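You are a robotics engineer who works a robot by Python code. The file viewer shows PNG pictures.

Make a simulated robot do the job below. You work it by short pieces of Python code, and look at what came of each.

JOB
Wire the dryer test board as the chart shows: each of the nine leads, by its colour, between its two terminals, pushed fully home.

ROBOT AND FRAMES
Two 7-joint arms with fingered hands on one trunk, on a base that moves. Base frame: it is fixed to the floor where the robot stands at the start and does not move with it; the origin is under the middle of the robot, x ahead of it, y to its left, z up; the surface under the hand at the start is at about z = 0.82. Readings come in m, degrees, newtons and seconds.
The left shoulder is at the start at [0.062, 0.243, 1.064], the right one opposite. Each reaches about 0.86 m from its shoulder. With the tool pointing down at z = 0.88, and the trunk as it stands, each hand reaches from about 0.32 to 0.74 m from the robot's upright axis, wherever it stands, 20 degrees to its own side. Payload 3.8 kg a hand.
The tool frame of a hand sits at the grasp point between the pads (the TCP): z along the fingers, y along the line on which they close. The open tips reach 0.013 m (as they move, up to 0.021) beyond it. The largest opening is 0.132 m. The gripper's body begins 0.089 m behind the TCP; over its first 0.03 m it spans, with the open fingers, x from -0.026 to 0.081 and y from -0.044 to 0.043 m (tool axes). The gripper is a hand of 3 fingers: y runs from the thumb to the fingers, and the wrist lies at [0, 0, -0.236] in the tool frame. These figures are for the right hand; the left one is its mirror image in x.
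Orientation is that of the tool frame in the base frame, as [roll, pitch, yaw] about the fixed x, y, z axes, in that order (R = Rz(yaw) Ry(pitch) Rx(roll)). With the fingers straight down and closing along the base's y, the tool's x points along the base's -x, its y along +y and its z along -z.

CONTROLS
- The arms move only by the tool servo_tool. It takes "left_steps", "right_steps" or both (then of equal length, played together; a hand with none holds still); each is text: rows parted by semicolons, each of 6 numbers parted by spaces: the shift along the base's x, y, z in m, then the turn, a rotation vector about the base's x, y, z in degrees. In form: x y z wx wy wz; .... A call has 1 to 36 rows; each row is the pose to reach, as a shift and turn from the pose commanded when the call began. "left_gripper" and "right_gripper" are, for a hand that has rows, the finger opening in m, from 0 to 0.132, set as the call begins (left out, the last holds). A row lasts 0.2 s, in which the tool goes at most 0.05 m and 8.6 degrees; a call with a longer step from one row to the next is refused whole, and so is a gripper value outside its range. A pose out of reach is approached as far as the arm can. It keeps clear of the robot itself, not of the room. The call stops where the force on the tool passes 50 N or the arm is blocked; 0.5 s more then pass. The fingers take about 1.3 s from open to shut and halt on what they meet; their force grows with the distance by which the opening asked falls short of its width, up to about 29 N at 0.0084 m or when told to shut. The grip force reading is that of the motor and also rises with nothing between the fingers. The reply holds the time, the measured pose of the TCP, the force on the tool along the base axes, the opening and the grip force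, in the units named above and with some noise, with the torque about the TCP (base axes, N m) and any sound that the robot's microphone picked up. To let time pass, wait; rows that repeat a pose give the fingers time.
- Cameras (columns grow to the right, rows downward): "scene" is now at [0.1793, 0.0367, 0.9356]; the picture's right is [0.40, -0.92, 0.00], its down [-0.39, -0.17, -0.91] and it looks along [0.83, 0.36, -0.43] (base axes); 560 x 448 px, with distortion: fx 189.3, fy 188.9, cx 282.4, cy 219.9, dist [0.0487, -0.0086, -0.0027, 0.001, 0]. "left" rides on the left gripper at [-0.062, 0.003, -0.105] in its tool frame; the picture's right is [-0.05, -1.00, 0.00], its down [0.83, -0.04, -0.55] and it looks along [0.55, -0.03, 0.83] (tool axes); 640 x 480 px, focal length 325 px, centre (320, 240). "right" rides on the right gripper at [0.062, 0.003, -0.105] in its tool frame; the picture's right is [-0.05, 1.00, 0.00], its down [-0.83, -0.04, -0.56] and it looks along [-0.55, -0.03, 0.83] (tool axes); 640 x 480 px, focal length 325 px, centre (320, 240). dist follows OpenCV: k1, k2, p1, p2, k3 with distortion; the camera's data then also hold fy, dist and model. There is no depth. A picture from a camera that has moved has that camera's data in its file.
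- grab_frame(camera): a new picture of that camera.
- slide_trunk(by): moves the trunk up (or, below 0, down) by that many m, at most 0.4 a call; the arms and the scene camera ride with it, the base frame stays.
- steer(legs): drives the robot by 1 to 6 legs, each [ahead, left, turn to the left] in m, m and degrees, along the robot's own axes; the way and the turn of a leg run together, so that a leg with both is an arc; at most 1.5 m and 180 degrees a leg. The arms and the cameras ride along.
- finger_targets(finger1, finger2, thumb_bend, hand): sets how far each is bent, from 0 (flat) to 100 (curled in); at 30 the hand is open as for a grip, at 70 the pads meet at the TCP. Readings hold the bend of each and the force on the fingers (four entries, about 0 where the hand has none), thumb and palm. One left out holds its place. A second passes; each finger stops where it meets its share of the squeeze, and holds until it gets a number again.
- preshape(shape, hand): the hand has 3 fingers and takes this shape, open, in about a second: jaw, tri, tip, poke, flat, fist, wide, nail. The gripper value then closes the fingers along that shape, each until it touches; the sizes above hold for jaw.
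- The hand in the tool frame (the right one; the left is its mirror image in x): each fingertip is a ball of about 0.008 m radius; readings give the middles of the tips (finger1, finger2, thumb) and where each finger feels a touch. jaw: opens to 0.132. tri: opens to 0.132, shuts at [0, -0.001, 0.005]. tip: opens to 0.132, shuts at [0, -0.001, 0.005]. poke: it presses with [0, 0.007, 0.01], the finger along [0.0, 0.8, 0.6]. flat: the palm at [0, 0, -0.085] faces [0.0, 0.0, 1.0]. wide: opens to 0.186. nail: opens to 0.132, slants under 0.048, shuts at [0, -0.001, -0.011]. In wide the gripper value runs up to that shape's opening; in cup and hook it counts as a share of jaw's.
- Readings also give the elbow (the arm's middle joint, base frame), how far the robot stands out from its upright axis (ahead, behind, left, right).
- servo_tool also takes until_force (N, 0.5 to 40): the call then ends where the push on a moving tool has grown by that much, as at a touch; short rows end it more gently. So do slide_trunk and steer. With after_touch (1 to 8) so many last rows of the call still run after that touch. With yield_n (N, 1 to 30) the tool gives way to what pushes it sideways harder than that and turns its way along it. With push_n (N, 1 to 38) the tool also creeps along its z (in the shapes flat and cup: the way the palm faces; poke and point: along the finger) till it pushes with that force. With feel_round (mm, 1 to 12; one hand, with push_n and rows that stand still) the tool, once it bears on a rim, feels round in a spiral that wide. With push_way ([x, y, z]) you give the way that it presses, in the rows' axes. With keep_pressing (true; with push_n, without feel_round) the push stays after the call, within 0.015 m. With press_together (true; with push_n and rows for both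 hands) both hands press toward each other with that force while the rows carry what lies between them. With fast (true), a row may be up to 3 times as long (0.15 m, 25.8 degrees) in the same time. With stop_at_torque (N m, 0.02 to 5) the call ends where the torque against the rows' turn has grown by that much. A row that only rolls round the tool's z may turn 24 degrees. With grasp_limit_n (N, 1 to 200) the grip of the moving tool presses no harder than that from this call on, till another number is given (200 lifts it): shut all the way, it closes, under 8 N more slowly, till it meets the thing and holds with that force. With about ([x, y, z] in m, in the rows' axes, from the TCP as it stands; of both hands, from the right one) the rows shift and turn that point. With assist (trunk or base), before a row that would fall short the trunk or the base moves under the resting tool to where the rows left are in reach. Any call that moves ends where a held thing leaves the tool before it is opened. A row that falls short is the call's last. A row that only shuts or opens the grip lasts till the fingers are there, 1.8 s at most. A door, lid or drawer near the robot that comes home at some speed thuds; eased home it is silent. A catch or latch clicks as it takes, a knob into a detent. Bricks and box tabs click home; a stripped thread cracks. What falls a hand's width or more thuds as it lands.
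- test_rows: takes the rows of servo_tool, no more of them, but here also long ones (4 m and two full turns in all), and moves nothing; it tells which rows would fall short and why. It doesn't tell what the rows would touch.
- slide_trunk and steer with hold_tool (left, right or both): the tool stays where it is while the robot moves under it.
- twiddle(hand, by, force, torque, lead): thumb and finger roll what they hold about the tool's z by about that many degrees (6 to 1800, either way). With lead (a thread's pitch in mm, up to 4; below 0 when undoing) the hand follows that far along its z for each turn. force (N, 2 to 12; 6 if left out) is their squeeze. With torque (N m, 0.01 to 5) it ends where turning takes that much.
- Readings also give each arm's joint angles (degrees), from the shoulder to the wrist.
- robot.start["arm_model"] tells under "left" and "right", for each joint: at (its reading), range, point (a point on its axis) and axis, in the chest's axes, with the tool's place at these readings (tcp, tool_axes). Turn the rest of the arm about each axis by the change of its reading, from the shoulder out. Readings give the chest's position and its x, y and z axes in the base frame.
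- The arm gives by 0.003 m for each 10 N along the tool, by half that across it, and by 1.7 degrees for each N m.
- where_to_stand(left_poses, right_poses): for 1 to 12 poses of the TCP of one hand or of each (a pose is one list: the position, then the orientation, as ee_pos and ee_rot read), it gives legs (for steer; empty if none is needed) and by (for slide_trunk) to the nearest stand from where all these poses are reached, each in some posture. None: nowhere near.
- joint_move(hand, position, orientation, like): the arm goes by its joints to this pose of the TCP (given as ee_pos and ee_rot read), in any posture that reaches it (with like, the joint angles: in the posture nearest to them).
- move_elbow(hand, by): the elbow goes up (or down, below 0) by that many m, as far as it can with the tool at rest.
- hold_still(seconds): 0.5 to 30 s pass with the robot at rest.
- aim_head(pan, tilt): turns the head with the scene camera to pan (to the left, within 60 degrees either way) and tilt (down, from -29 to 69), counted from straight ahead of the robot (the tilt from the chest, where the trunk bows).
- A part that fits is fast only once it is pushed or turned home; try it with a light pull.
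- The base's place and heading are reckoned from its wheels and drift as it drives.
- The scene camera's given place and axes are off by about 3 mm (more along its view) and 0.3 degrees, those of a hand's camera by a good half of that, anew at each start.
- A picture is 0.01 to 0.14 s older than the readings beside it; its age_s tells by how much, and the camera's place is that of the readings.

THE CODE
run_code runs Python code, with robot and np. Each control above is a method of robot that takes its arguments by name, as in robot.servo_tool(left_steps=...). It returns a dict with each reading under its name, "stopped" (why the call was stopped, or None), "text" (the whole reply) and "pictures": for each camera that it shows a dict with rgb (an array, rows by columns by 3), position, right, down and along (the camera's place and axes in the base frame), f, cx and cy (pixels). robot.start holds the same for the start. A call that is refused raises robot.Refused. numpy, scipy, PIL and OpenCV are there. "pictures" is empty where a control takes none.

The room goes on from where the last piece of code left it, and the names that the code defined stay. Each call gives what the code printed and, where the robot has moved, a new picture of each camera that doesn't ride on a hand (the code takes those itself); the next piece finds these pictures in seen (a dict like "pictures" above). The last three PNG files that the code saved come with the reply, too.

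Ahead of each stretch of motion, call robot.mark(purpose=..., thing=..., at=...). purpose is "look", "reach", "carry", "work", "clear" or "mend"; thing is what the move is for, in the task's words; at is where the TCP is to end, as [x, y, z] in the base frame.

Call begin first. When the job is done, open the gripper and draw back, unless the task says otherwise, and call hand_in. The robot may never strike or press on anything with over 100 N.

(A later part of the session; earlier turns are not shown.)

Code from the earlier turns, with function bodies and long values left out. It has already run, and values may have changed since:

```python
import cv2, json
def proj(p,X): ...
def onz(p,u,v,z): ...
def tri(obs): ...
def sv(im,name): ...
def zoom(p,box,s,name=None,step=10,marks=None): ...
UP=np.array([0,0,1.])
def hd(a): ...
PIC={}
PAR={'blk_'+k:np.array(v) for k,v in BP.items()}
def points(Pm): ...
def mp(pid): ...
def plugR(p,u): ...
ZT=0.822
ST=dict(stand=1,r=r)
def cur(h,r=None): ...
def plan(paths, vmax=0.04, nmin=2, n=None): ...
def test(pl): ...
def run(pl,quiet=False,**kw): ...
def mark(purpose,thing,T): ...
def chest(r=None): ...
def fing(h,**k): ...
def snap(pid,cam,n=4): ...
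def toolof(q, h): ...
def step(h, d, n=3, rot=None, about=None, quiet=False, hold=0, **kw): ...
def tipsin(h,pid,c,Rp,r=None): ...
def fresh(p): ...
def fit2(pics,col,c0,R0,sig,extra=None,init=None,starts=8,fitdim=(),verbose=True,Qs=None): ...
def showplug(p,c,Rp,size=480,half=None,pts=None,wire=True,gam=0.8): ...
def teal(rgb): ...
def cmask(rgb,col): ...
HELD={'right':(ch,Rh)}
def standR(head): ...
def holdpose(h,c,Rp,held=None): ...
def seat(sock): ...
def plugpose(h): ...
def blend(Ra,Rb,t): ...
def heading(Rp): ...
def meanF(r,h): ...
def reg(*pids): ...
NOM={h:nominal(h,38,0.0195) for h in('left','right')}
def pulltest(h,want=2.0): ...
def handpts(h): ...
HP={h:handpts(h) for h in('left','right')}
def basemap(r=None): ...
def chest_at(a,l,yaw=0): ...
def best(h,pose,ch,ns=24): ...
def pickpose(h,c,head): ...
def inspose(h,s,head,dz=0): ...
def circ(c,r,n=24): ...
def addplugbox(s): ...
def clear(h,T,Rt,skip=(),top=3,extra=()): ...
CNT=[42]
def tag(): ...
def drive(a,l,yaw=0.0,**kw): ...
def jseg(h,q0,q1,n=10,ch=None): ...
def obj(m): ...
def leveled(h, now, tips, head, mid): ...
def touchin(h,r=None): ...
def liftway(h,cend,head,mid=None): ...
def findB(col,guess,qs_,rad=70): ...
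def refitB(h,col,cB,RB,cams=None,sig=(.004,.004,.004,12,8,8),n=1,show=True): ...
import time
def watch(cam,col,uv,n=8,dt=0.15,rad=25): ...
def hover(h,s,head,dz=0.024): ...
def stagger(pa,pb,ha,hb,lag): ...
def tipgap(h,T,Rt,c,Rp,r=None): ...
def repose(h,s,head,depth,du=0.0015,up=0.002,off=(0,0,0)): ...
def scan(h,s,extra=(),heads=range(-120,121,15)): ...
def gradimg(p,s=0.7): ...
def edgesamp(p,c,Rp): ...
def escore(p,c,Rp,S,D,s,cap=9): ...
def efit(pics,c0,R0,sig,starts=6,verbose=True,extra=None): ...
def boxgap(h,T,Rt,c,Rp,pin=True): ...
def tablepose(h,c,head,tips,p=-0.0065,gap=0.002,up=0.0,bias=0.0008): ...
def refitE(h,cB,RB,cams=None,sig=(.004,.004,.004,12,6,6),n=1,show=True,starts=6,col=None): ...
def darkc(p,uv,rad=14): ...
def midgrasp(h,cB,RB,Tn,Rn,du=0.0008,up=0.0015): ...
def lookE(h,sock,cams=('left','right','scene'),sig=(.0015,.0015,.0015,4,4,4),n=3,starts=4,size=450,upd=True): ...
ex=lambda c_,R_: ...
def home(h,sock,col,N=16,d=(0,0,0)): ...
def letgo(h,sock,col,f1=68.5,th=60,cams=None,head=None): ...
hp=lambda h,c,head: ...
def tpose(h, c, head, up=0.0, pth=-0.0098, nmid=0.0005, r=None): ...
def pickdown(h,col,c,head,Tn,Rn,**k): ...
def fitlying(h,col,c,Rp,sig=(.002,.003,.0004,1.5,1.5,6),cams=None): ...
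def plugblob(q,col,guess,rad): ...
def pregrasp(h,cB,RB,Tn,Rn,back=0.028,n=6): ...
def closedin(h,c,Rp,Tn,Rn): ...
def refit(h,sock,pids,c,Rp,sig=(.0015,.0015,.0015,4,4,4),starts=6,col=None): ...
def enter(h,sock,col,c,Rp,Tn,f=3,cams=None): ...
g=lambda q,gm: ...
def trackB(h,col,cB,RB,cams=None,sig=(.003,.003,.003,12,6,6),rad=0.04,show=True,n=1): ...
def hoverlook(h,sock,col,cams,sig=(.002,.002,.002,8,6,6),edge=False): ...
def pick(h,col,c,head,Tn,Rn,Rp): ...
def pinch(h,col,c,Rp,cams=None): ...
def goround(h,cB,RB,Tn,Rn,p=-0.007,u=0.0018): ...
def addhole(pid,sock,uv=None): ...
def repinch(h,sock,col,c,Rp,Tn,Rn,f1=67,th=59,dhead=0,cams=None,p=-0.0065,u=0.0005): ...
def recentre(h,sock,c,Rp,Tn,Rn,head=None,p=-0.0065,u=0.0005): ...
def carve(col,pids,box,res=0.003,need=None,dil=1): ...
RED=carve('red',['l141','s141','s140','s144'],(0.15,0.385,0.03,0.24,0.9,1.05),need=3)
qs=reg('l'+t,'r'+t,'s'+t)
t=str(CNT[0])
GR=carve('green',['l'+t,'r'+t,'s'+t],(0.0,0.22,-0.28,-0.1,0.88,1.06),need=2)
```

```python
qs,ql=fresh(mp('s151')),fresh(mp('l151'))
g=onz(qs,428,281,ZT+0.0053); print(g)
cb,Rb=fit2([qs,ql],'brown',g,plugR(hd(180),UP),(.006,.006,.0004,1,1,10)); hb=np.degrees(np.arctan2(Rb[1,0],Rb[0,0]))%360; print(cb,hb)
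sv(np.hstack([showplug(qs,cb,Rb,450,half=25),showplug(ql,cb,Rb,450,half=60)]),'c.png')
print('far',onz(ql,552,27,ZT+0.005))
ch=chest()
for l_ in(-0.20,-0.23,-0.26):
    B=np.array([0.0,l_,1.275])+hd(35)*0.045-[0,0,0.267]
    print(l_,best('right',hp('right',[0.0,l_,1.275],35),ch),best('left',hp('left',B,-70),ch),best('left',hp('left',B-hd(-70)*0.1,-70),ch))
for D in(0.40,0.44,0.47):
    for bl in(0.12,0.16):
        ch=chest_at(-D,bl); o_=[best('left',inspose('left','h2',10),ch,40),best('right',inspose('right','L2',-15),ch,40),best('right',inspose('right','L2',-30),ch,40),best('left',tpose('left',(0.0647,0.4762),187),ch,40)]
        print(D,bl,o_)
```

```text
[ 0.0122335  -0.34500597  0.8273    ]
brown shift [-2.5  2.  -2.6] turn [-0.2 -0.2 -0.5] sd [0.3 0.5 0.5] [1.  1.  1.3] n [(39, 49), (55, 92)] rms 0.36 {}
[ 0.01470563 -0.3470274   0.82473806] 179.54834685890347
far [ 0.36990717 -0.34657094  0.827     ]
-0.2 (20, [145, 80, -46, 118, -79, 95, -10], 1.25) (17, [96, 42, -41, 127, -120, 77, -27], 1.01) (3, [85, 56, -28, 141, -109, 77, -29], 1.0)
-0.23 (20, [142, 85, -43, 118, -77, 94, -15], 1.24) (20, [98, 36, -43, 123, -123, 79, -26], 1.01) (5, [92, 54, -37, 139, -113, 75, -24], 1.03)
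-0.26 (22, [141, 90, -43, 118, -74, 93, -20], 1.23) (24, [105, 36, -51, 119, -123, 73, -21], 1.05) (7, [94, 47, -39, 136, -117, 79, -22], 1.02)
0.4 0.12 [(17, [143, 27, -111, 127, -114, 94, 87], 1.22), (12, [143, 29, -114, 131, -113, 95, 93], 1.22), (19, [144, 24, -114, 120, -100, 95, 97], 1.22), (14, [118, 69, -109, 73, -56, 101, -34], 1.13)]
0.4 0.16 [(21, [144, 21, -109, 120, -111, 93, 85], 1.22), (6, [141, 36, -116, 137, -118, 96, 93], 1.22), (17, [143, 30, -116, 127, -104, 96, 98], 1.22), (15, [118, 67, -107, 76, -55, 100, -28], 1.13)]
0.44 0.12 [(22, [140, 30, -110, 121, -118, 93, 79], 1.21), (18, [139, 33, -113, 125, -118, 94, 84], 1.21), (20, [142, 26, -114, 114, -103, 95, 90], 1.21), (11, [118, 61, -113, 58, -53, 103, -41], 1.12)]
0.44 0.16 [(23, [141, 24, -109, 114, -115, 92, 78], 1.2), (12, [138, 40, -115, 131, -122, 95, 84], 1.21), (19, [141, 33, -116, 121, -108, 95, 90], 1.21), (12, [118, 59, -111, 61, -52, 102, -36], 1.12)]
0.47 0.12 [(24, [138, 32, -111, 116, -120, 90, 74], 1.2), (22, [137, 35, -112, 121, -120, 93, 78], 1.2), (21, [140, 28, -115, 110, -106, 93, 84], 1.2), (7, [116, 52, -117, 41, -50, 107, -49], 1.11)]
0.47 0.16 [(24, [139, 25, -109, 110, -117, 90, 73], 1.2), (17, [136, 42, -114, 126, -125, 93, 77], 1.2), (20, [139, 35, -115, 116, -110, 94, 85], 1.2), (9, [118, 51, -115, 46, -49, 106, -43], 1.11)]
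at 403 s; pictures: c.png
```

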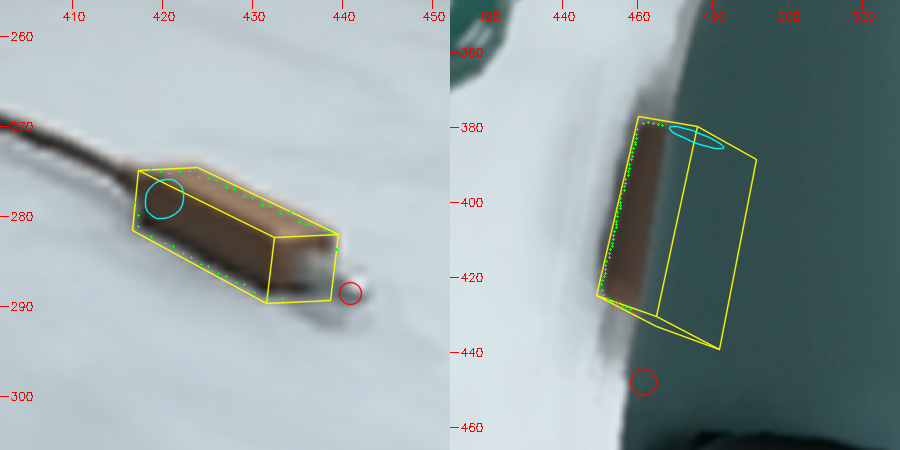

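```python
cb=np.array([0.0135,-0.346,ZT+0.0053]); hb=180.0; Rb=plugR(hd(hb),UP)
TL,RL=cur('left'); TR,RR=cur('right')
A_=np.array([0.01,-0.25,1.275]); Bx=A_+hd(35)*0.045-[0,0,0.267]; waitL=hp('left',Bx-hd(-70)*0.085+[0.012,0,0],-70); print(Bx,waitL[0])
base=[(TL+[-0.012,-0.001,0.004],RL),hp('left',[0.023,-0.217,0.897],-22)]
V={'b':base+[hp('left',[0.027,-0.205,0.935],-45),hp('left',[0.035,-0.17,0.985],-60),waitL],
   'c':base+[hp('left',[0.027,-0.205,0.93],-52),hp('left',[0.035,-0.17,0.98],-68),waitL]}
for k,W_ in V.items():
    p_=plan({'left':W_},vmax=0.035)['left']; print(k,len(p_),test({'left':p_})); print([clear('left',*p,top=1)[0] for p in p_][:8])
K=tpose('right',cb,hb,up=0.018,pth=-0.008)
WR=[(np.array([0.06,-0.345,0.955]),blend(RR,K[1],0.6)),(K[0]+[0.003,0,0.04],K[1]),K]
pR=plan({'right':WR},vmax=0.035)['right']; print(len(pR),test(plan({'right':WR+[tpose('right',cb,hb,up=-0.002)]},vmax=0.035))); print([clear('right',*p,top=1)[0] for p in pR]); print(K[1].round(2),best('right',K,chest()))
```

```text
[ 0.04686184 -0.22418906  1.008     ] [ 0.02861882 -0.13970259  1.00921493]
b 12 every row is in reach
left fingertips at the last pose, as now bent (base frame): [[0.455, 0.117, 1.009], [0.393, 0.124, 1.034], [0.42, 0.093, 1.017]]
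[('plug_G/f1', 2), ('plug_G/f1', 9), ('wire_G/f1', 12), ('wire_G/f1', 12), ('wire_G/f1', 14), ('wire_G/f1', 20), ('wire_G/f1', 31), ('wire_G/th', 48)]
c 13 every row is in reach
left fingertips at the last pose, as now bent (base frame): [[0.455, 0.117, 1.009], [0.393, 0.124, 1.034], [0.42, 0.093, 1.017]]
[('plug_G/f1', 2), ('plug_G/f1', 9), ('wire_G/f1', 12), ('wire_G/f1', 13), ('wire_G/f1', 14), ('wire_G/f1', 16), ('wire_G/f1', 21), ('wire_G/f1', 29)]
20 every row is in reach
right fingertips at the last pose, as now bent (base frame): [[0.443, -0.113, 0.829], [0.462, -0.063, 0.867], [0.446, -0.076, 0.828]]
[('motor/f1', 132), ('motor/f1', 132), ('motor/f1', 132), ('motor/f1', 131), ('motor/f1', 130), ('motor/f1', 128), ('motor/f1', 127), ('wire_G/th', 124), ('wire_G/thm', 119), ('wire_G/thm', 114), ('wire_G/thm', 108), ('wire_G/thm', 102), ('wire_G/thm', 97), ('wire_G/thm', 92), ('wire_G/thm', 87), ('wire_G/thp', 81), ('wire_G/thp', 72), ('table/f1', 53), ('table/f1', 30), ('table/f1', 19)]
[[ 0.73 -0.36 -0.58]
 [-0.49 -0.87 -0.08]
 [-0.48  0.35 -0.81]] (16, [122, 66, -106, 88, -54, 99, -22], 1.15)
at 403 s; pictures: scene
```

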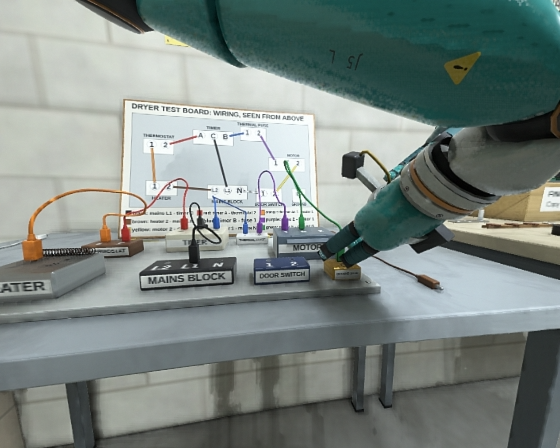

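```python
def wiregap(h,T,Rt,P):
    X,rad,nm=HP[h]; W=X@Rt.T+T; d=np.linalg.norm(W[:,None]-P[None],axis=2)-rad[:,None]; i=np.unravel_index(d.argmin(),d.shape); return round(float(d[i])*1e3),nm[i[0]]
GW=GR[(GR[:,2]>0.895)&(GR[:,0]>0.04)][::3]
WL=base+[hp('left',[0.018,-0.205,0.935],-45),hp('left',[0.02,-0.172,0.985],-60),waitL]
pL=plan({'left':WL},vmax=0.032)['left']; print([wiregap('left',*p,GW)[0] for p in pL])
pl=stagger(pL,pR,'left','right',1); tx=test(pl); print(len(pl['left']),tx)
if tx.startswith('every'):
    mark('reach','brown lead plug',K[0]-[0,0,0.018]); r=run(pl)
    t=tag(); snap('r'+t,'right',3); snap('l'+t,'left',3); snap('s'+t,'scene',3); qr,ql,qs=reg('r'+t,'l'+t,'s'+t)
    cb,Rb=fit2([qr],'brown',cb,Rb,(.004,.004,.0003,1,1,8)); cb,Rb=efit([qr],cb,Rb,(.002,.002,.0003,1,1,4),starts=3); hb=np.degrees(np.arctan2(Rb[1,0],Rb[0,0])); print(tipsin('right','r'+t,cb,Rb),cb,hb)
    sv(showplug(qr,cb,Rb,500,half=130),'c.png'); Tn,Rn=toolof(qr,'right'); sv(np.hstack([np.asarray(qr['rgb']).astype(np.uint8),np.asarray(ql['rgb']).astype(np.uint8)]),'a.png')
```

```text
[17, 12, 10, 11, 13, 16, 25, 42, 52, 61, 68, 72]
21 every row is in reach
left fingertips at the last pose, as now bent (base frame): [[0.455, 0.117, 1.009], [0.393, 0.124, 1.034], [0.42, 0.093, 1.017]]
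right fingertips at the last pose, as now bent (base frame): [[0.441, -0.113, 0.849], [0.46, -0.063, 0.887], [0.444, -0.076, 0.848]]
t 407.6 stopped: None {"left joints allow a turn about the tool's z of": [210.0, -220.0], "right joints allow a turn about the tool's z of": [210.0, -160.0]}
  >> left joints allow a turn about the tool's z of: [210.0, -220.0]
  >> right joints allow a turn about the tool's z of: [210.0, -160.0]
  left map [ 0.0284 -0.1394  1.008 ] z [ 0.4  -0.68 -0.62] F [-0.2  0.   0.6] gap 0.027 grip 0.1 bend [65.0, 100.0, 58.0] ff [0.0, 0.0, 0.0, 0.0, 0.0, 0.0]
     tips [[-0.0121, 0.0167, 0.0052], [0.0119, -0.0223, -0.0438], [0.0, -0.0227, -0.0011]] q [147.8, 63.7, -102.5, 131.6, -117.3, 31.1, -0.1] {}
  right map [ 0.0139 -0.3426  0.8549] z [-0.59 -0.08 -0.8 ] F [ 0.   0.  -0.2] gap 0.0213 grip 0.1 bend [66.0, 100.0, 61.0] ff [0.0, 0.1, 0.0, 0.0, 0.0, 0.0]
     tips [[0.0124, 0.0154, 0.006], [-0.0121, -0.0214, -0.0427], [0.0002, -0.0183, -0.0018]] q [116.2, 67.4, -95.4, 88.2, -58.2, 103.7, -18.8] {}
   off target mm [-0.2  0.3 -1.2] deg 0.45
   off target mm [0.2 0.9 1.1] deg 0.29
r152 no holes
l152 holes [('d2', 0.92), ('m2', 0.9)] shift mm [-3.1  2.1]
s152 holes [('d2', 0.64)] shift mm [-3.4  1.8]
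brown shift [-0.2 -1.9 -0. ] turn [-2.   1.9 -1. ] sd [0.4 0.1 0.3] [1.  0.8 0.4] n [(126, 225)] rms 0.84 {}
efit shift [-0.5  0.8  0.2] turn [-0.4 -0.6  1.5] scores [279, 279, 277] 2nd [-0.  0.  0. -0. -0. -0.]
[[  0.   15.7  22.7]
 [-25.4 -33.6  58. ]
 [ -8.2 -20.   21.3]] [ 0.01411231 -0.34490773  0.82748933] -179.50498391730906
at 408 s; pictures: scene, c.png, a.png
```

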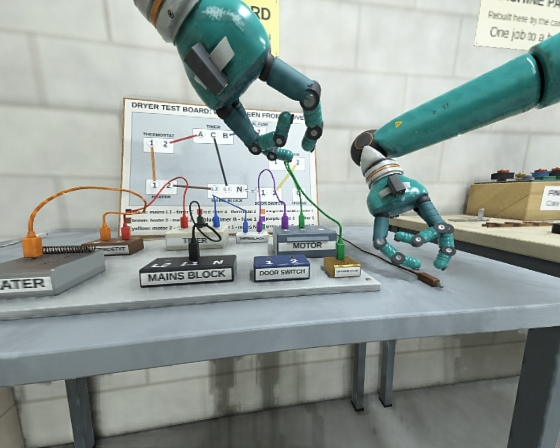

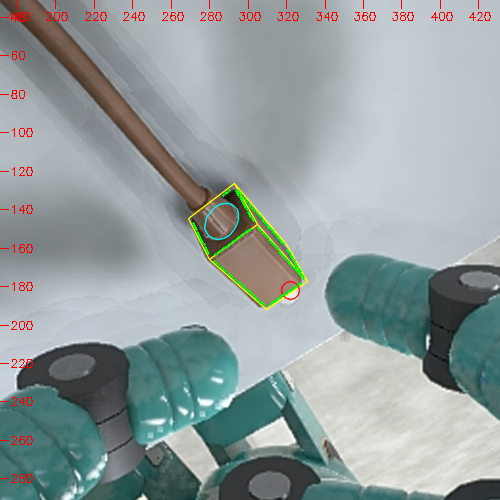

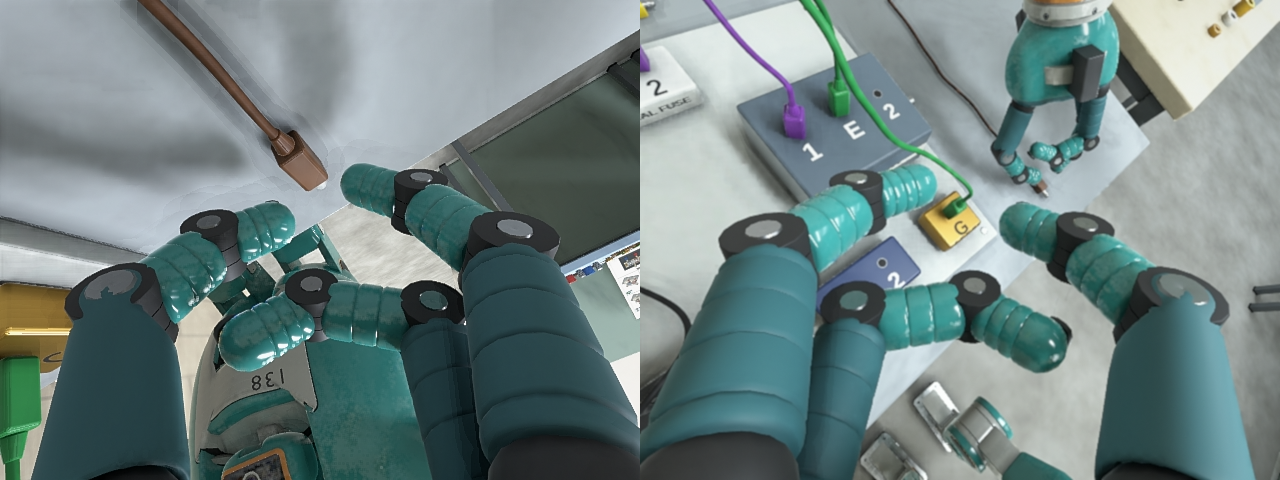

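```python
hb=hb%360
cb,Rb,Tn,Rn=pick('right','brown',cb,hb,Tn,Rn,Rb)
if meanF(ST['r'],'right')[2]<3.5: cb,Rb,Tn,Rn=pinch('right','brown',cb,Rb,('right','scene'))
```

```text
move [  0.5  -0.8 -19.1] [ 0.1 -0.2  0.7]
stopped in row 9 (right hand): the force on the tool changed by as much as was asked; the commanded pose now lies on the row's line, as far along as the tool got [ 0.0138 -0.344   0.835 ] [ 0.9 -0.2  1. ] [0.1, 0.1, 0.1, 0.0, 0.0, 0.0] [[0.0124, 0.0154, 0.006], [-0.0121, -0.0214, -0.0427], [0.0001, -0.0172, -0.0028]]
nudge [ 0.0137 -0.3446  0.8344] [0.4 0.1 1.5] [0.8, 0.0, 0.0, 0.0, 0.3, 0.0]
r153 no holes
efit shift [-1.   1.3  0.2] turn [ 2.9 -0.1 -0.7] scores [303, 302, 302, 170, 170] 2nd [-0.2  0.   0.1  0.   0.  -0. ]
[[1.4, 16.5, 1.2], [-22.1, -29.9, 39.1], [-5.8, -17.7, 1.8]] [ 0.0151 -0.3462  0.8276] 179.8
t 412.1 stopped: None {}
  right map [ 0.0139 -0.3444  0.8343] z [-0.58 -0.09 -0.81] F [-0.  -0.1  0.8] gap 0.0084 grip 15.5 bend [73.0, 100.0, 61.0] ff [15.3, 0.0, 0.0, 0.1, 15.1, 0.1]
     tips [[0.012, 0.0052, 0.0009], [-0.0121, -0.0214, -0.0427], [-0.0002, -0.0157, -0.0038]] q [114.3, 66.8, -95.6, 88.2, -60.1, 101.9, -19.8] {'right_touch': [[0.0102, 0.0005, -0.0005], None, [0.0043, -0.0108, 0.0001]]}
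r154 no holes
s154 holes [('d2', 0.63)] shift mm [-3.4  1.8]
efit shift [-0.5 -2.8 -0.1] turn [-2.6  0.5  2.3] scores [150, 150, 148, 148, 95] 2nd [ 0.  -0.  -0.  -0.1 -0.  -0. ]
[[-3.7, 11.4, 2.3], [-23.1, -28.1, 37.7], [-5.7, -13.2, 3.6]] [ 0.0156 -0.3433  0.8275] -177.9
[[-5.0, 6.3, 2.4], None, [-4.7, -6.3, 0.3]]
at 412 s; pictures: scene, c.png
```

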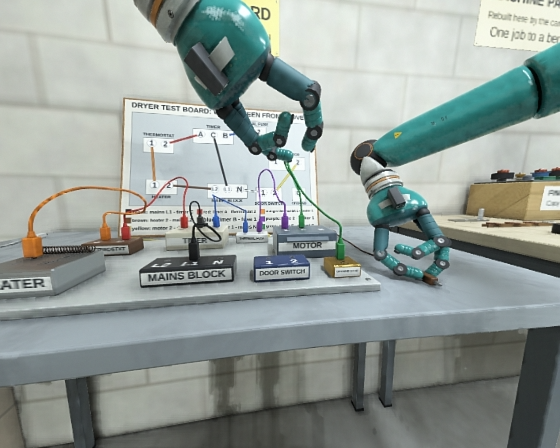

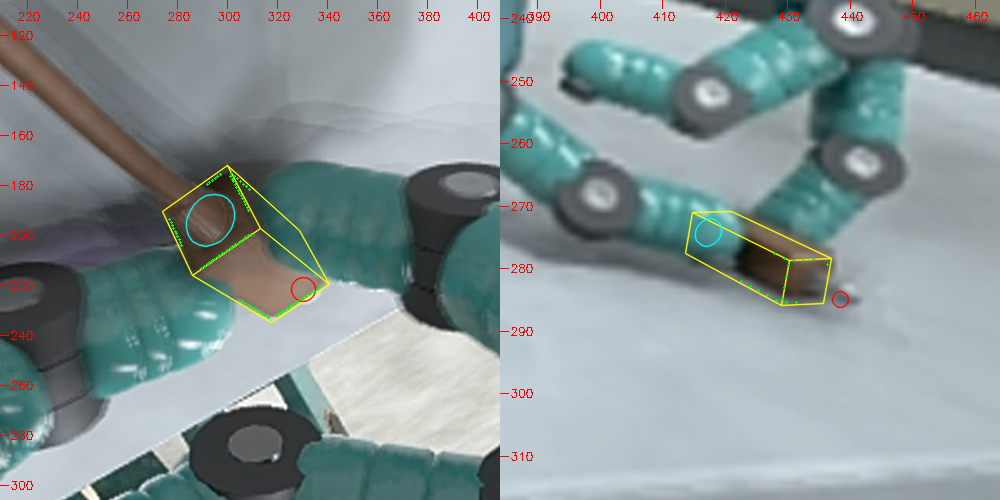

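```python
c0,R0=plugpose('right'); R1=standR(-5)
W=[holdpose('right',c0+[0,0,0.018],R0),holdpose('right',[0.06,-0.345,0.92],blend(R0,R1,.15)),holdpose('right',[0.115,-0.35,1.03],blend(R0,R1,.55)),holdpose('right',[0.145,-0.35,1.14],blend(R0,R1,.92)),holdpose('right',[0.095,-0.315,1.24],standR(12)),holdpose('right',[0.01,-0.25,1.275],standR(35))]
pl=plan({'right':W},vmax=0.026); tx=test(pl); print(len(pl['right']),tx)
if tx.startswith('every'):
    mark('carry','brown lead',W[-1][0]); r=run(pl)
    r=robot.hold_still(seconds=2.0); ST['r']=r
    cB,RB,Tn,Rn=trackB('left','brown',Bx,standR(-70),sig=(.003,.003,.003,25,8,8),rad=0.05); t=str(CNT[0])
    sv(np.asarray(mp('l'+t)['rgb']).astype(np.uint8),'a.png')
```

```text
25 every row is in reach
right fingertips at the last pose, as now bent (base frame): [[0.431, -0.012, 1.279], [0.379, -0.005, 1.299], [0.415, 0.005, 1.281]]
t 418.6 stopped: None {"right joints allow a turn about the tool's z of": [190.0, -150.0]}
  >> right joints allow a turn about the tool's z of: [190.0, -150.0]
  right map [ 0.0045 -0.2535  1.2729] z [ 0.7   0.37 -0.61] F [ 0.4  1.2 -0.5] gap 0.0083 grip 15.3 bend [72.0, 100.0, 62.0] ff [15.5, 0.1, 0.1, 0.0, 15.4, 0.1]
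     tips [[0.0122, 0.007, 0.0004], [-0.0121, -0.0214, -0.0427], [0.0005, -0.0123, -0.0052]] q [151.0, 93.0, -57.4, 116.6, -71.0, 85.3, -21.4] {'right_touch': [[0.0087, 0.0018, 0.0], None, [0.0044, -0.0074, -0.0012]]}
   off target mm [-0.4  0.8  0.2] deg 0.08
l155 holes [('d2', 0.94), ('m2', 0.89)] shift mm [-3.1  2.2]
s155 holes [('d2', 0.62)] shift mm [-3.4  1.8]
 blob [ 0.0663 -0.2213  1.0137] [array([-0.44,  0.17]), array([ 0.1, -0.1])]
brown shift [-0.4 -0.1  0.3] turn [2.5 4.1 0.4] sd [0.3 0.1 0.3] [0.8 1.2 0.3] n [(137, 197), (45, 59)] rms 0.59 {}
 c [ 0.0663 -0.221   1.0142] head -72.5 axis [ 0.017 -0.07  -0.997] tips [[-1.1, -11.2, 84.8], [-28.3, 42.9, 113.7], [-8.2, 29.1, 76.7]] closed [[-5.7, -3.3, 83.0], [-5.9, 20.8, 82.2]]
at 421 s; pictures: scene, c.png, a.png
```

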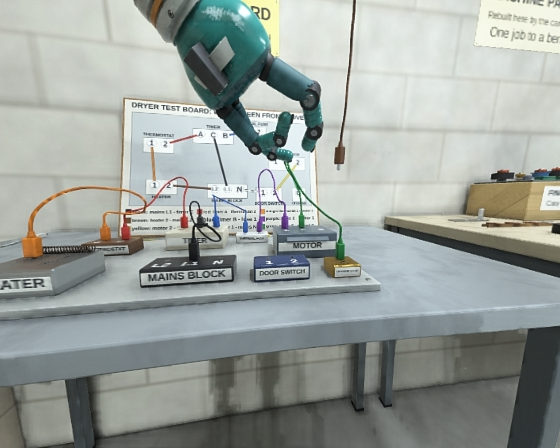

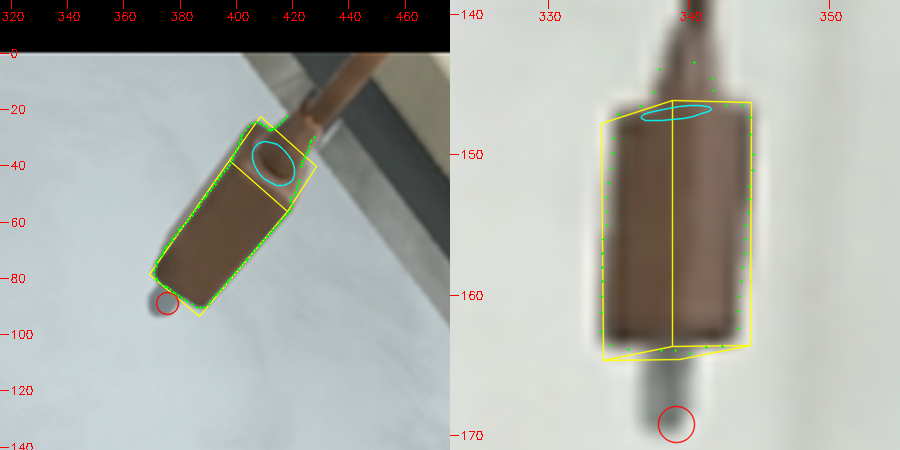

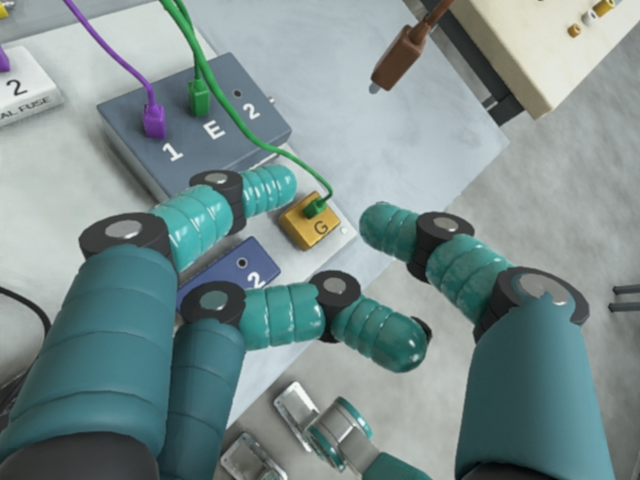

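```python
GR=carve('green',['l155','s155','r151','s151','l152'],(0.03,0.25,-0.28,-0.1,0.89,1.08),need=3)
print(len(GR),GR.min(0),GR.max(0))
for z in np.arange(0.9,1.06,0.015):
    m=np.abs(GR[:,2]-z)<0.002
    if m.any(): P=GR[m]; P=P[np.argsort(P[:,0])]; print(round(z,3),P[0].round(3),P[-1].round(3))
G_=holdpose('left',cB,RB,NOM['left']); print(wiregap('left',*G_,GR[::2]),wiregap('left',G_[0]+RB[:,2]*0.028,G_[1],GR[::2]))
t=tag(); snap('l'+t,'left',1); snap('s'+t,'scene',1); ql,qs=reg('l'+t,'s'+t)
c2,R2=fit2([ql,qs],'brown',cB,RB,(.003,.003,.003,15,6,6)); c2,R2=efit([ql,qs],c2,R2,(.002,.002,.002,10,4,4)); print(c2,heading(R2),R2[:,0]); sv(np.hstack([showplug(q,c2,R2,450) for q in(ql,qs)]),'c.png')
```

```text
1832 [ 0.039 -0.229  0.89 ] [ 0.24  -0.1    1.016]
0.9 [ 0.042 -0.22   0.899] [ 0.234 -0.211  0.899]
0.915 [ 0.042 -0.214  0.914] [ 0.219 -0.202  0.914]
0.93 [ 0.075 -0.196  0.929] [ 0.084 -0.166  0.929]
0.945 [ 0.081 -0.184  0.944] [ 0.189 -0.187  0.944]
0.96 [ 0.084 -0.169  0.959] [ 0.174 -0.178  0.959]
0.975 [ 0.081 -0.157  0.974] [ 0.162 -0.169  0.974]
0.99 [ 0.081 -0.151  0.989] [ 0.147 -0.16   0.989]
1.005 [ 0.069 -0.142  1.004] [ 0.132 -0.151  1.004]
(14, 'f2p') (7, 'f2m')
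l156 holes [('d2', 0.94), ('m2', 0.89)] shift mm [-3.1  2.2]
s156 no holes
brown shift [ 1.1  1.2 -6.5] turn [ 7.5 -4.4 -4.2] sd [0.5 0.2 0.4] [3.1 2.7 0.9] n [(42, 210), (50, 69)] rms 0.8 {}
efit shift [-0.1 -0.5  0.9] turn [13.9 -0.   0. ] scores [175, 167, 148, 147, 147, 146] 2nd [-0.7  0.1  0.5 -0.8  1.  -0.5]
[ 0.06739884 -0.22665813  1.01363911] -93.67630654373511 [ 0.0699133   0.02276959 -0.99729317]
at 423 s; pictures: c.png
```

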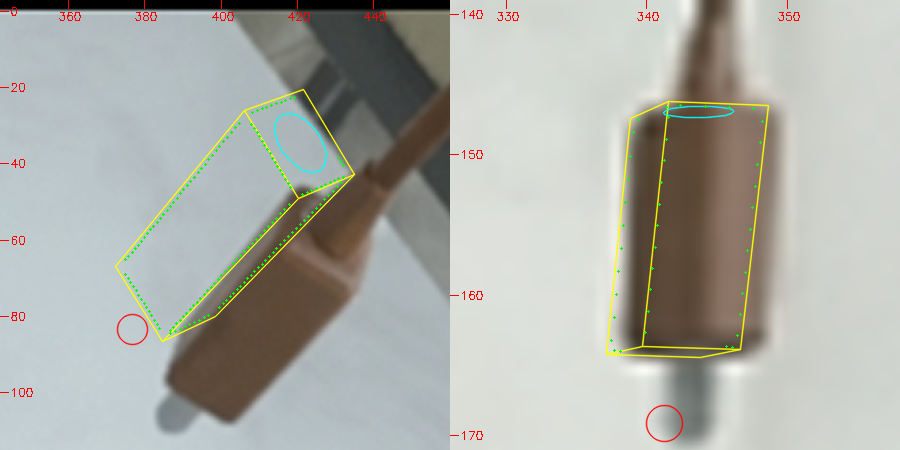

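```python
def meanB(h,col,c,n=6,dt=0.15,rad=0.04):
    out=[]; t=str(CNT[0])
    qa,qb=fresh(mp(h[0]+t)),fresh(mp('s'+t))
    for i in range(n):
        pa=robot.grab_frame(camera=h)['pictures'][h]; pb=robot.grab_frame(camera='scene')['pictures']['scene']
        ob=[(q,*b) for q in (dict(qa,rgb=pa['rgb']),dict(qb,rgb=pb['rgb'])) for b in [plugblob(q,col,c,rad)] if b is not None]
        if len(ob)==2: out.append(tri(ob)[0])
        time.sleep(dt)
    out=np.array(out); print(out.round(4)); return out.mean(0)
cm=meanB('left','brown',cB); print(cm)
cB,RB,Tn,Rn=trackB('left','brown',cm,standR(-70),sig=(.003,.003,.003,25,8,8),rad=0.04)
```

```text
[[ 0.056  -0.2248  1.0126]
 [ 0.0561 -0.2248  1.0127]
 [ 0.0561 -0.2248  1.0127]
 [ 0.0561 -0.2248  1.0127]
 [ 0.0561 -0.2248  1.0127]
 [ 0.0561 -0.2248  1.0127]]
[ 0.05605936 -0.22481273  1.0126555 ]
l157 holes [('d2', 0.94), ('m2', 0.89)] shift mm [-3.1  2.3]
s157 no holes
 blob [ 0.056  -0.2248  1.0107] [array([-1.4 ,  0.49]), array([ 0.34, -0.34])]
brown shift [-1.5 -0.   1.5] turn [5.2 5.3 2.9] sd [0.2 0.1 0.3] [1.  1.2 0.4] n [(126, 227), (52, 68)] rms 0.73 {}
 c [ 0.0555 -0.2234  1.0122] head -75.1 axis [-0.021 -0.103 -0.994] tips [[-5.9, -18.0, 84.5], [-31.1, 38.5, 110.4], [-10.9, 22.2, 74.5]] closed [[-10.1, -10.0, 82.3], [-9.1, 14.0, 80.4]]
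at 423 s; pictures: c.png
```

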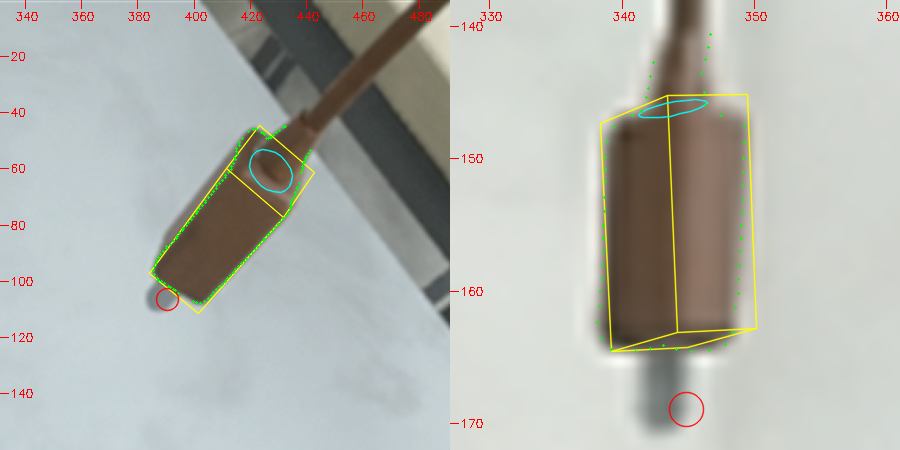

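```python
t=str(CNT[0]); ql,qs=fresh(mp('l'+t)),fresh(mp('s'+t))
c2,R2=efit([ql,qs],cB,standR(-62),(.002,.002,.002,12,4,4),starts=8); print(c2,heading(R2),R2[:,0]); sv(np.hstack([showplug(q,c2,R2,450) for q in(ql,qs)]),'b.png')
hB=float(np.clip(heading(R2),-80,-55))
cB=np.array([0.0585-0.025,-0.2230,1.0125]); RB=standR(hB); G_=holdpose('left',cB,RB,NOM['left']); P_=(G_[0]+RB[:,2]*0.028,G_[1])
TL,RL=cur('left'); TR,RR=cur('right')
Pl=(TL+(P_[0]-Tn),(P_[1]@Rn.T)@RL)
pL=plan({'left':[Pl]},n=7)['left']; pR=[(TR+np.array([-0.025,0,0])*min(1,(i+1)/5.2),RR) for i in range(7)]
pl={'left':pL,'right':pR}; tx=test(pl); print(tx,[wiregap('left',*p,GR[::2])[0] for p in pL])
if tx.startswith('every'):
    mark('reach','hanging plug of the brown lead',G_[0]); r=run(pl)
    r=robot.hold_still(seconds=1.5); ST['r']=r
    cB,RB,Tn,Rn=refitE('left',cB,RB,cams=('left','scene'),sig=(.003,.004,.004,12,4,4),col='brown')
```

```text
efit shift [ 0.1 -0.8 -0.8] turn [2.  1.3 1.5] scores [399, 399, 399, 399, 399, 399, 399, 390] 2nd [ 0.   0.  -0.  -0.1 -0.  -0. ]
[ 0.0565843  -0.22376583  1.01205384] -64.01423701236111 [-0.01318463 -0.03130198 -0.99942301]
every row is in reach
left fingertips at the last pose, as now bent (base frame): [[0.448, 0.067, 1.013], [0.386, 0.067, 1.039], [0.417, 0.04, 1.021]]
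right fingertips at the last pose, as now bent (base frame): [[0.407, -0.015, 1.278], [0.354, -0.008, 1.299], [0.389, 0.001, 1.281]] [22, 21, 22, 24, 29, 33, 35]
t 424.4 stopped: None {"left joints allow a turn about the tool's z of": [210.0, -220.0], "right joints allow a turn about the tool's z of": [190.0, -150.0]}
  >> left joints allow a turn about the tool's z of: [210.0, -220.0]
  >> right joints allow a turn about the tool's z of: [190.0, -150.0]
  left map [ 0.0191 -0.1906  1.0133] z [ 0.47 -0.64 -0.61] F [-0.4 -0.1  0.3] gap 0.027 grip 0.1 bend [65.0, 100.0, 58.0] ff [0.0, 0.1, 0.0, 0.0, 0.1, 0.0]
     tips [[-0.0121, 0.0167, 0.0052], [0.0119, -0.0223, -0.0438], [0.0, -0.0227, -0.0011]] q [148.4, 52.2, -96.9, 129.0, -122.5, 42.5, 15.8] {}
  right map [-0.0209 -0.2528  1.273 ] z [ 0.7   0.37 -0.61] F [-0.5 -0.1  0.1] gap 0.0083 grip 15.7 bend [72.0, 100.0, 62.0] ff [15.4, 0.0, 0.0, 0.1, 15.4, 0.1]
     tips [[0.0122, 0.007, 0.0004], [-0.0121, -0.0214, -0.0427], [0.0005, -0.0123, -0.0052]] q [152.6, 94.1, -55.4, 119.0, -68.8, 87.3, -18.9] {'right_touch': [[0.0087, 0.0011, 0.0002], None, [0.0033, -0.0077, -0.0008]]}
   off target mm [1.6 0.6 0.7] deg 0.35
   off target mm [-0.4  0.8 -0.1] deg 0.0
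l158 holes [('m2', 0.89)] shift mm [-1.7  1.8]
s158 holes [('d2', 0.72)] shift mm [-0.1  1.7]
brown shift [ 2.6  3.2 -2.4] turn [7.  3.2 2.6] sd [0.3 0.1 0.3] [1.1 0.9 0.4] n [(117, 204), (34, 40)] rms 0.73 {}
efit shift [ 0.3 -0.6 -0.5] turn [-7.3 -2.2 -2.3] scores [386, 386, 386, 383, 383, 383] 2nd [ 0. -0. -0. -0.  0. -0.]
 c [ 0.0324 -0.2268  1.0095] head -63.7 axis [ 0.001 -0.018 -1.   ] tips [[-6.1, -24.7, 33.5], [-31.4, 27.7, 67.0], [-13.6, 16.0, 28.1]]
at 426 s; pictures: scene, b.png, c.png
```

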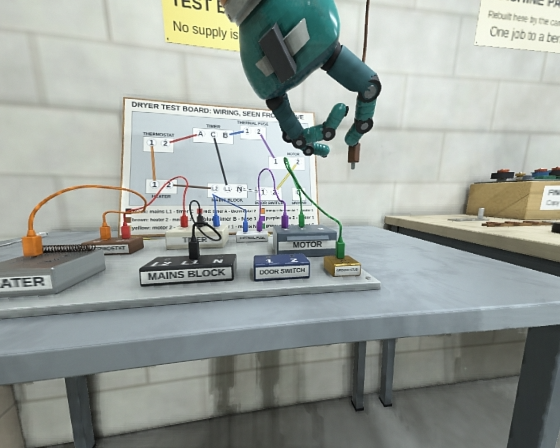

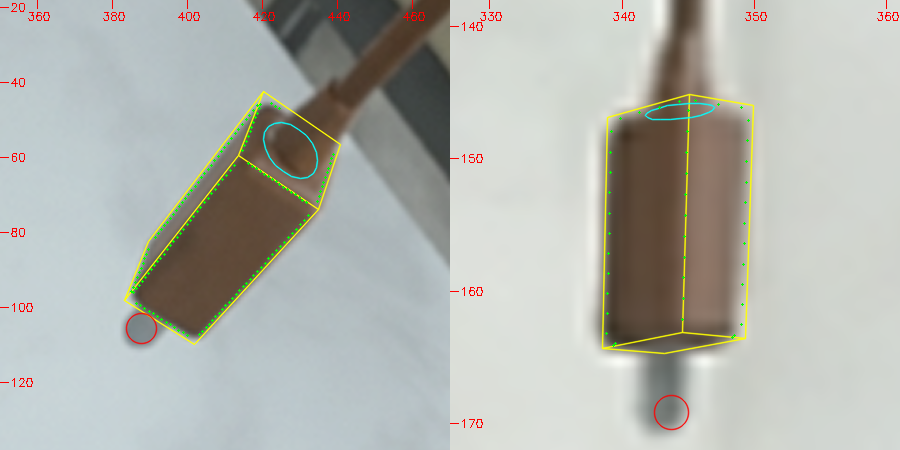

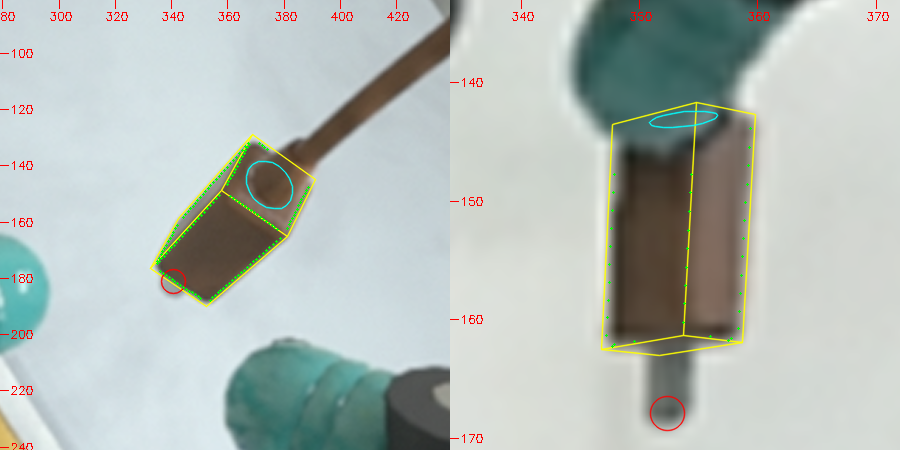

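```python
c1=cB.copy()
cB,RB,Tn,Rn=refitE('left',cB,RB,cams=('left','scene'),sig=(.002,.004,.004,5,3,3))
if np.linalg.norm(cB-c1)<0.006:
    cm=(cB+c1)/2; r=goround('left',cm,RB,Tn,Rn)
    cB,RB,Tn,Rn=refitE('left',cm,RB,cams=('left','scene'),sig=(.001,.003,.003,5,3,3)); print(closedin('left',cB,RB,Tn,Rn))
```

```text
l159 holes [('m2', 0.89)] shift mm [-1.7  1.8]
s159 holes [('d2', 0.72)] shift mm [-0.1  1.7]
efit shift [0.3 1.2 0.4] turn [-0.2 -0.3  0.1] scores [385, 385, 385, 385, 385, 367] 2nd [-0. -0.  0. -0.  0.  0.]
 c [ 0.0312 -0.227   1.0092] head -63.5 axis [-0.002 -0.013 -1.   ] tips [[-6.3, -26.0, 33.0], [-31.3, 26.3, 66.8], [-13.7, 14.7, 27.8]]
move [  8.9 -30.1  -3.5] [-0.7  0.1  0.7]
l160 holes [('m2', 0.88)] shift mm [-1.4 -0.4]
s160 holes [('d2', 0.71)] shift mm [0.1 1.9]
efit shift [0.  2.7 1.3] turn [ 0.1 -0.8 -0. ] scores [373, 368, 368, 368, 368, 368] 2nd [ 0.2  0.1 -0.1  0.  -0.   0. ]
 c [ 0.0287 -0.2269  1.0094] head -63.6 axis [-0.008  0.    -1.   ] tips [[-1.8, -22.9, 1.4], [-26.5, 29.5, 35.0], [-9.6, 17.6, -4.2]]
[[ -6.4 -15.    0.4]
 [ -6.8   9.1   0.7]]
at 428 s; pictures: scene, c.png
```

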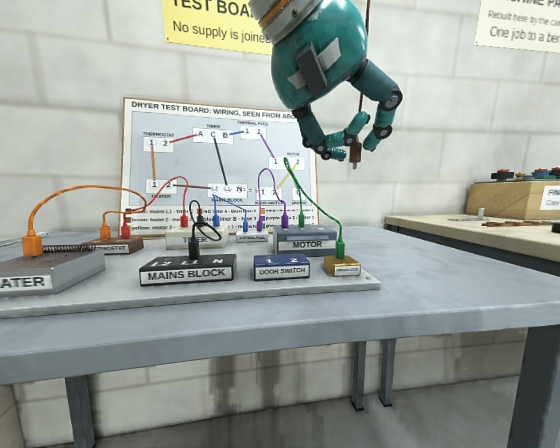

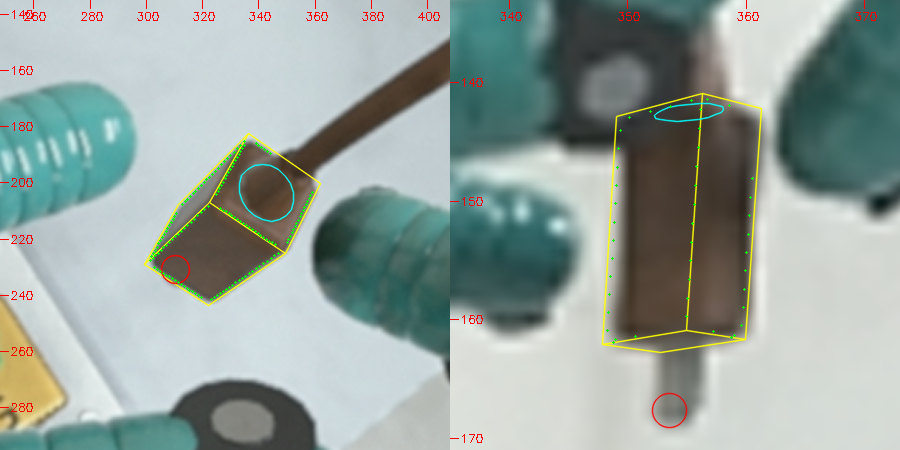

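```python
r=fing('left',finger1=80,thumb_bend=64.5)
cB,RB,Tn,Rn=refitE('left',cB+RB[:,1]*-0.003,RB,cams=('left','scene'),sig=(.0015,.003,.003,12,8,10),n=3,starts=8); HELD['left']=(Rn.T@(cB-Tn),Rn.T@RB); print(touchin('left'))
for hl in(0,5,10,15,20): P_=holdpose('left',seat('h2'),standR(hl)); print(hl,clear('left',*P_,top=3))
```

```text
t 428.6 stopped: None {}
  left map [ 0.0281 -0.2215  1.0096] z [ 0.48 -0.64 -0.6 ] F [-0.2 -0.8  0.1] gap 0.0036 grip 17.2 bend [75.0, 100.0, 64.0] ff [17.0, 0.1, 0.1, 0.1, 16.7, 0.0]
     tips [[-0.0116, 0.0017, -0.0022], [0.0119, -0.0223, -0.0438], [-0.0008, -0.0139, -0.002]] q [146.9, 46.6, -95.6, 123.8, -123.2, 43.5, 16.7] {'left_touch': [[-0.0096, -0.0001, -0.0014], None, [-0.0036, -0.0099, -0.0022]]}
l161 holes [('m2', 0.89)] shift mm [-1.7  1. ]
s161 holes [('d2', 0.72)] shift mm [-0.1  1.7]
efit shift [-0.9  2.1  2.9] turn [-10.4  -4.4 -15.4] scores [204, 204, 204, 185, 169, 163, 134, 93] 2nd [-0.1  0.1 -0.1  0.6 -0.   0.1]
 c [ 0.0283 -0.2239  1.0103] head -52.7 axis [ 0.178  0.203 -0.963] tips [[-8.0, -9.8, -3.2], [-29.5, 16.6, 38.0], [-10.1, 9.0, -1.3]]
[[-7.3, -7.1, -3.2], None, [-9.7, 4.1, -1.7]]
0 [('plug_h1/f1m', -5), ('wire_h1/f1m', 0), ('heater/f2m', 1)]
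5 [('plug_h1/f1m', -2), ('heater/f2m', 2), ('wire_h1/f1m', 2)]
10 [('plug_h1/f1', 0), ('heater/f1m', 3), ('wire_h1/f1', 5)]
15 [('plug_h1/f1', 2), ('heater/f1m', 3), ('wire_h1/f1', 7)]
20 [('heater/f1m', 3), ('plug_h1/f1', 4), ('coil/th', 8)]
at 429 s; pictures: scene, c.png
```

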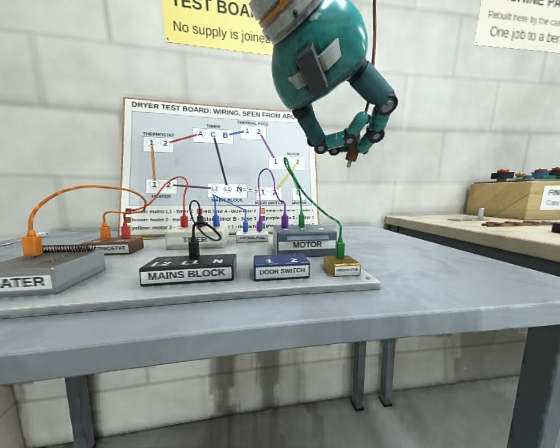

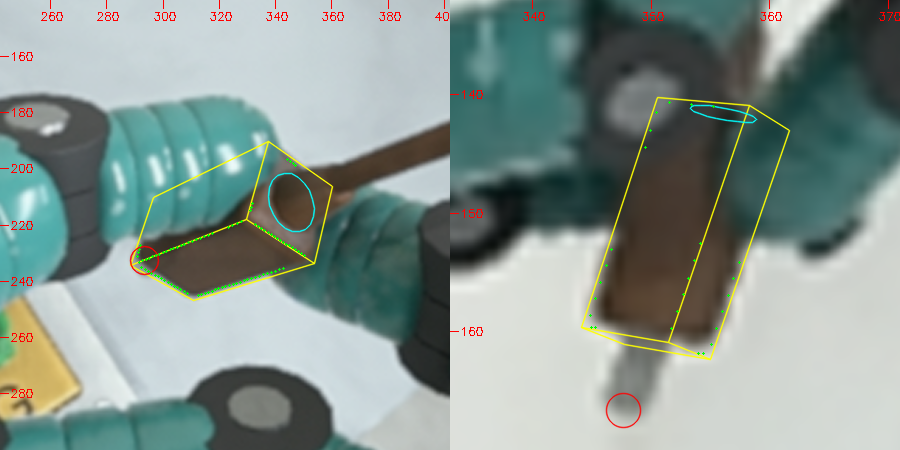

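```python
mark('mend','hanging plug of the brown lead',cur('left')[0]+[0,0.002,-0.001])
r=fing('left',finger1=66,thumb_bend=59)
r=step('left',-hd(-63.6)*0.0022+[0,0,-0.001],2,hold=3,quiet=True)
cB,RB,Tn,Rn=refitE('left',np.array([0.030,-0.2269,1.0094]),standR(-63.6),cams=('left','scene'),sig=(.001,.003,.003,6,3,3),starts=8); print(closedin('left',cB,RB,Tn,Rn))
```

```text
t 429.5 stopped: None {}
  left map [ 0.0281 -0.2216  1.0096] z [ 0.48 -0.64 -0.6 ] F [ 0.2 -0.1  0.4] gap 0.0254 grip 0.1 bend [64.0, 100.0, 59.0] ff [0.0, 0.1, 0.1, 0.1, 0.0, 0.0]
     tips [[-0.0119, 0.0168, 0.0062], [0.0119, -0.0223, -0.0438], [-0.0014, -0.0213, -0.0014]] q [146.9, 46.6, -95.6, 123.8, -123.2, 43.5, 16.7] {}
l162 holes [('m2', 0.89)] shift mm [-3.1  2.1]
s162 holes [('d2', 0.73)] shift mm [-0.1  1.7]
efit shift [0.7 1.1 2.6] turn [ 0.6 -0.1  0.8] scores [351, 351, 350, 350, 349, 349, 349, 295] 2nd [-0. -0.  0. -0. -0. -0.]
 c [ 0.0279 -0.2251  1.0087] head -64.2 axis [-0.013 -0.005 -1.   ] tips [[-0.5, -21.1, -0.2], [-25.3, 30.3, 34.1], [-8.1, 15.8, -3.7]]
[[ -5.6 -14.7  -0.2]
 [ -5.8   9.4  -0. ]]
at 431 s; pictures: scene, c.png
```

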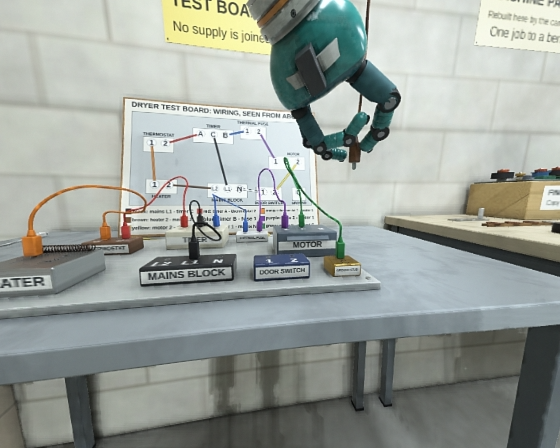

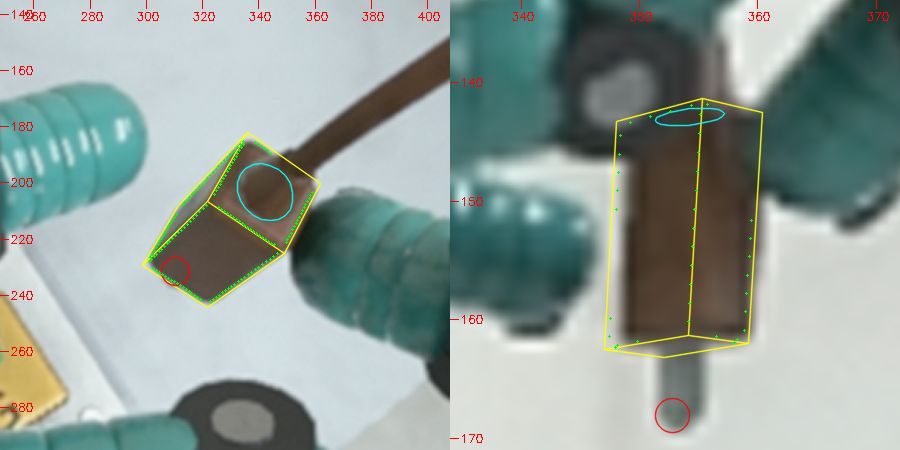

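```python
print(cur('left')[0].round(4))
cB,RB,Tn,Rn=refitE('left',cB,RB,cams=('left','scene'),sig=(.001,.003,.003,6,3,3),starts=4); print(closedin('left',cB,RB,Tn,Rn), Tn.round(4))
```

```text
[ 0.0271 -0.2193  1.0078]
l163 holes [('m2', 0.89)] shift mm [-3.1  2.1]
s163 holes [('d2', 0.72)] shift mm [-0.1  1.6]
efit shift [ 0.2  0.  -0.1] turn [-0.1 -0.1  0. ] scores [357, 357, 357, 355] 2nd [ 0.  0. -0. -0.  0.  0.]
 c [ 0.0279 -0.2252  1.0085] head -64.1 axis [-0.014 -0.005 -1.   ] tips [[-0.7, -21.1, -0.1], [-25.4, 30.2, 34.3], [-8.3, 15.7, -3.5]]
[[ -5.8 -14.8  -0.1]
 [ -6.    9.3   0.1]] [ 0.0278 -0.2211  1.0092]
at 431 s; pictures: c.png
```

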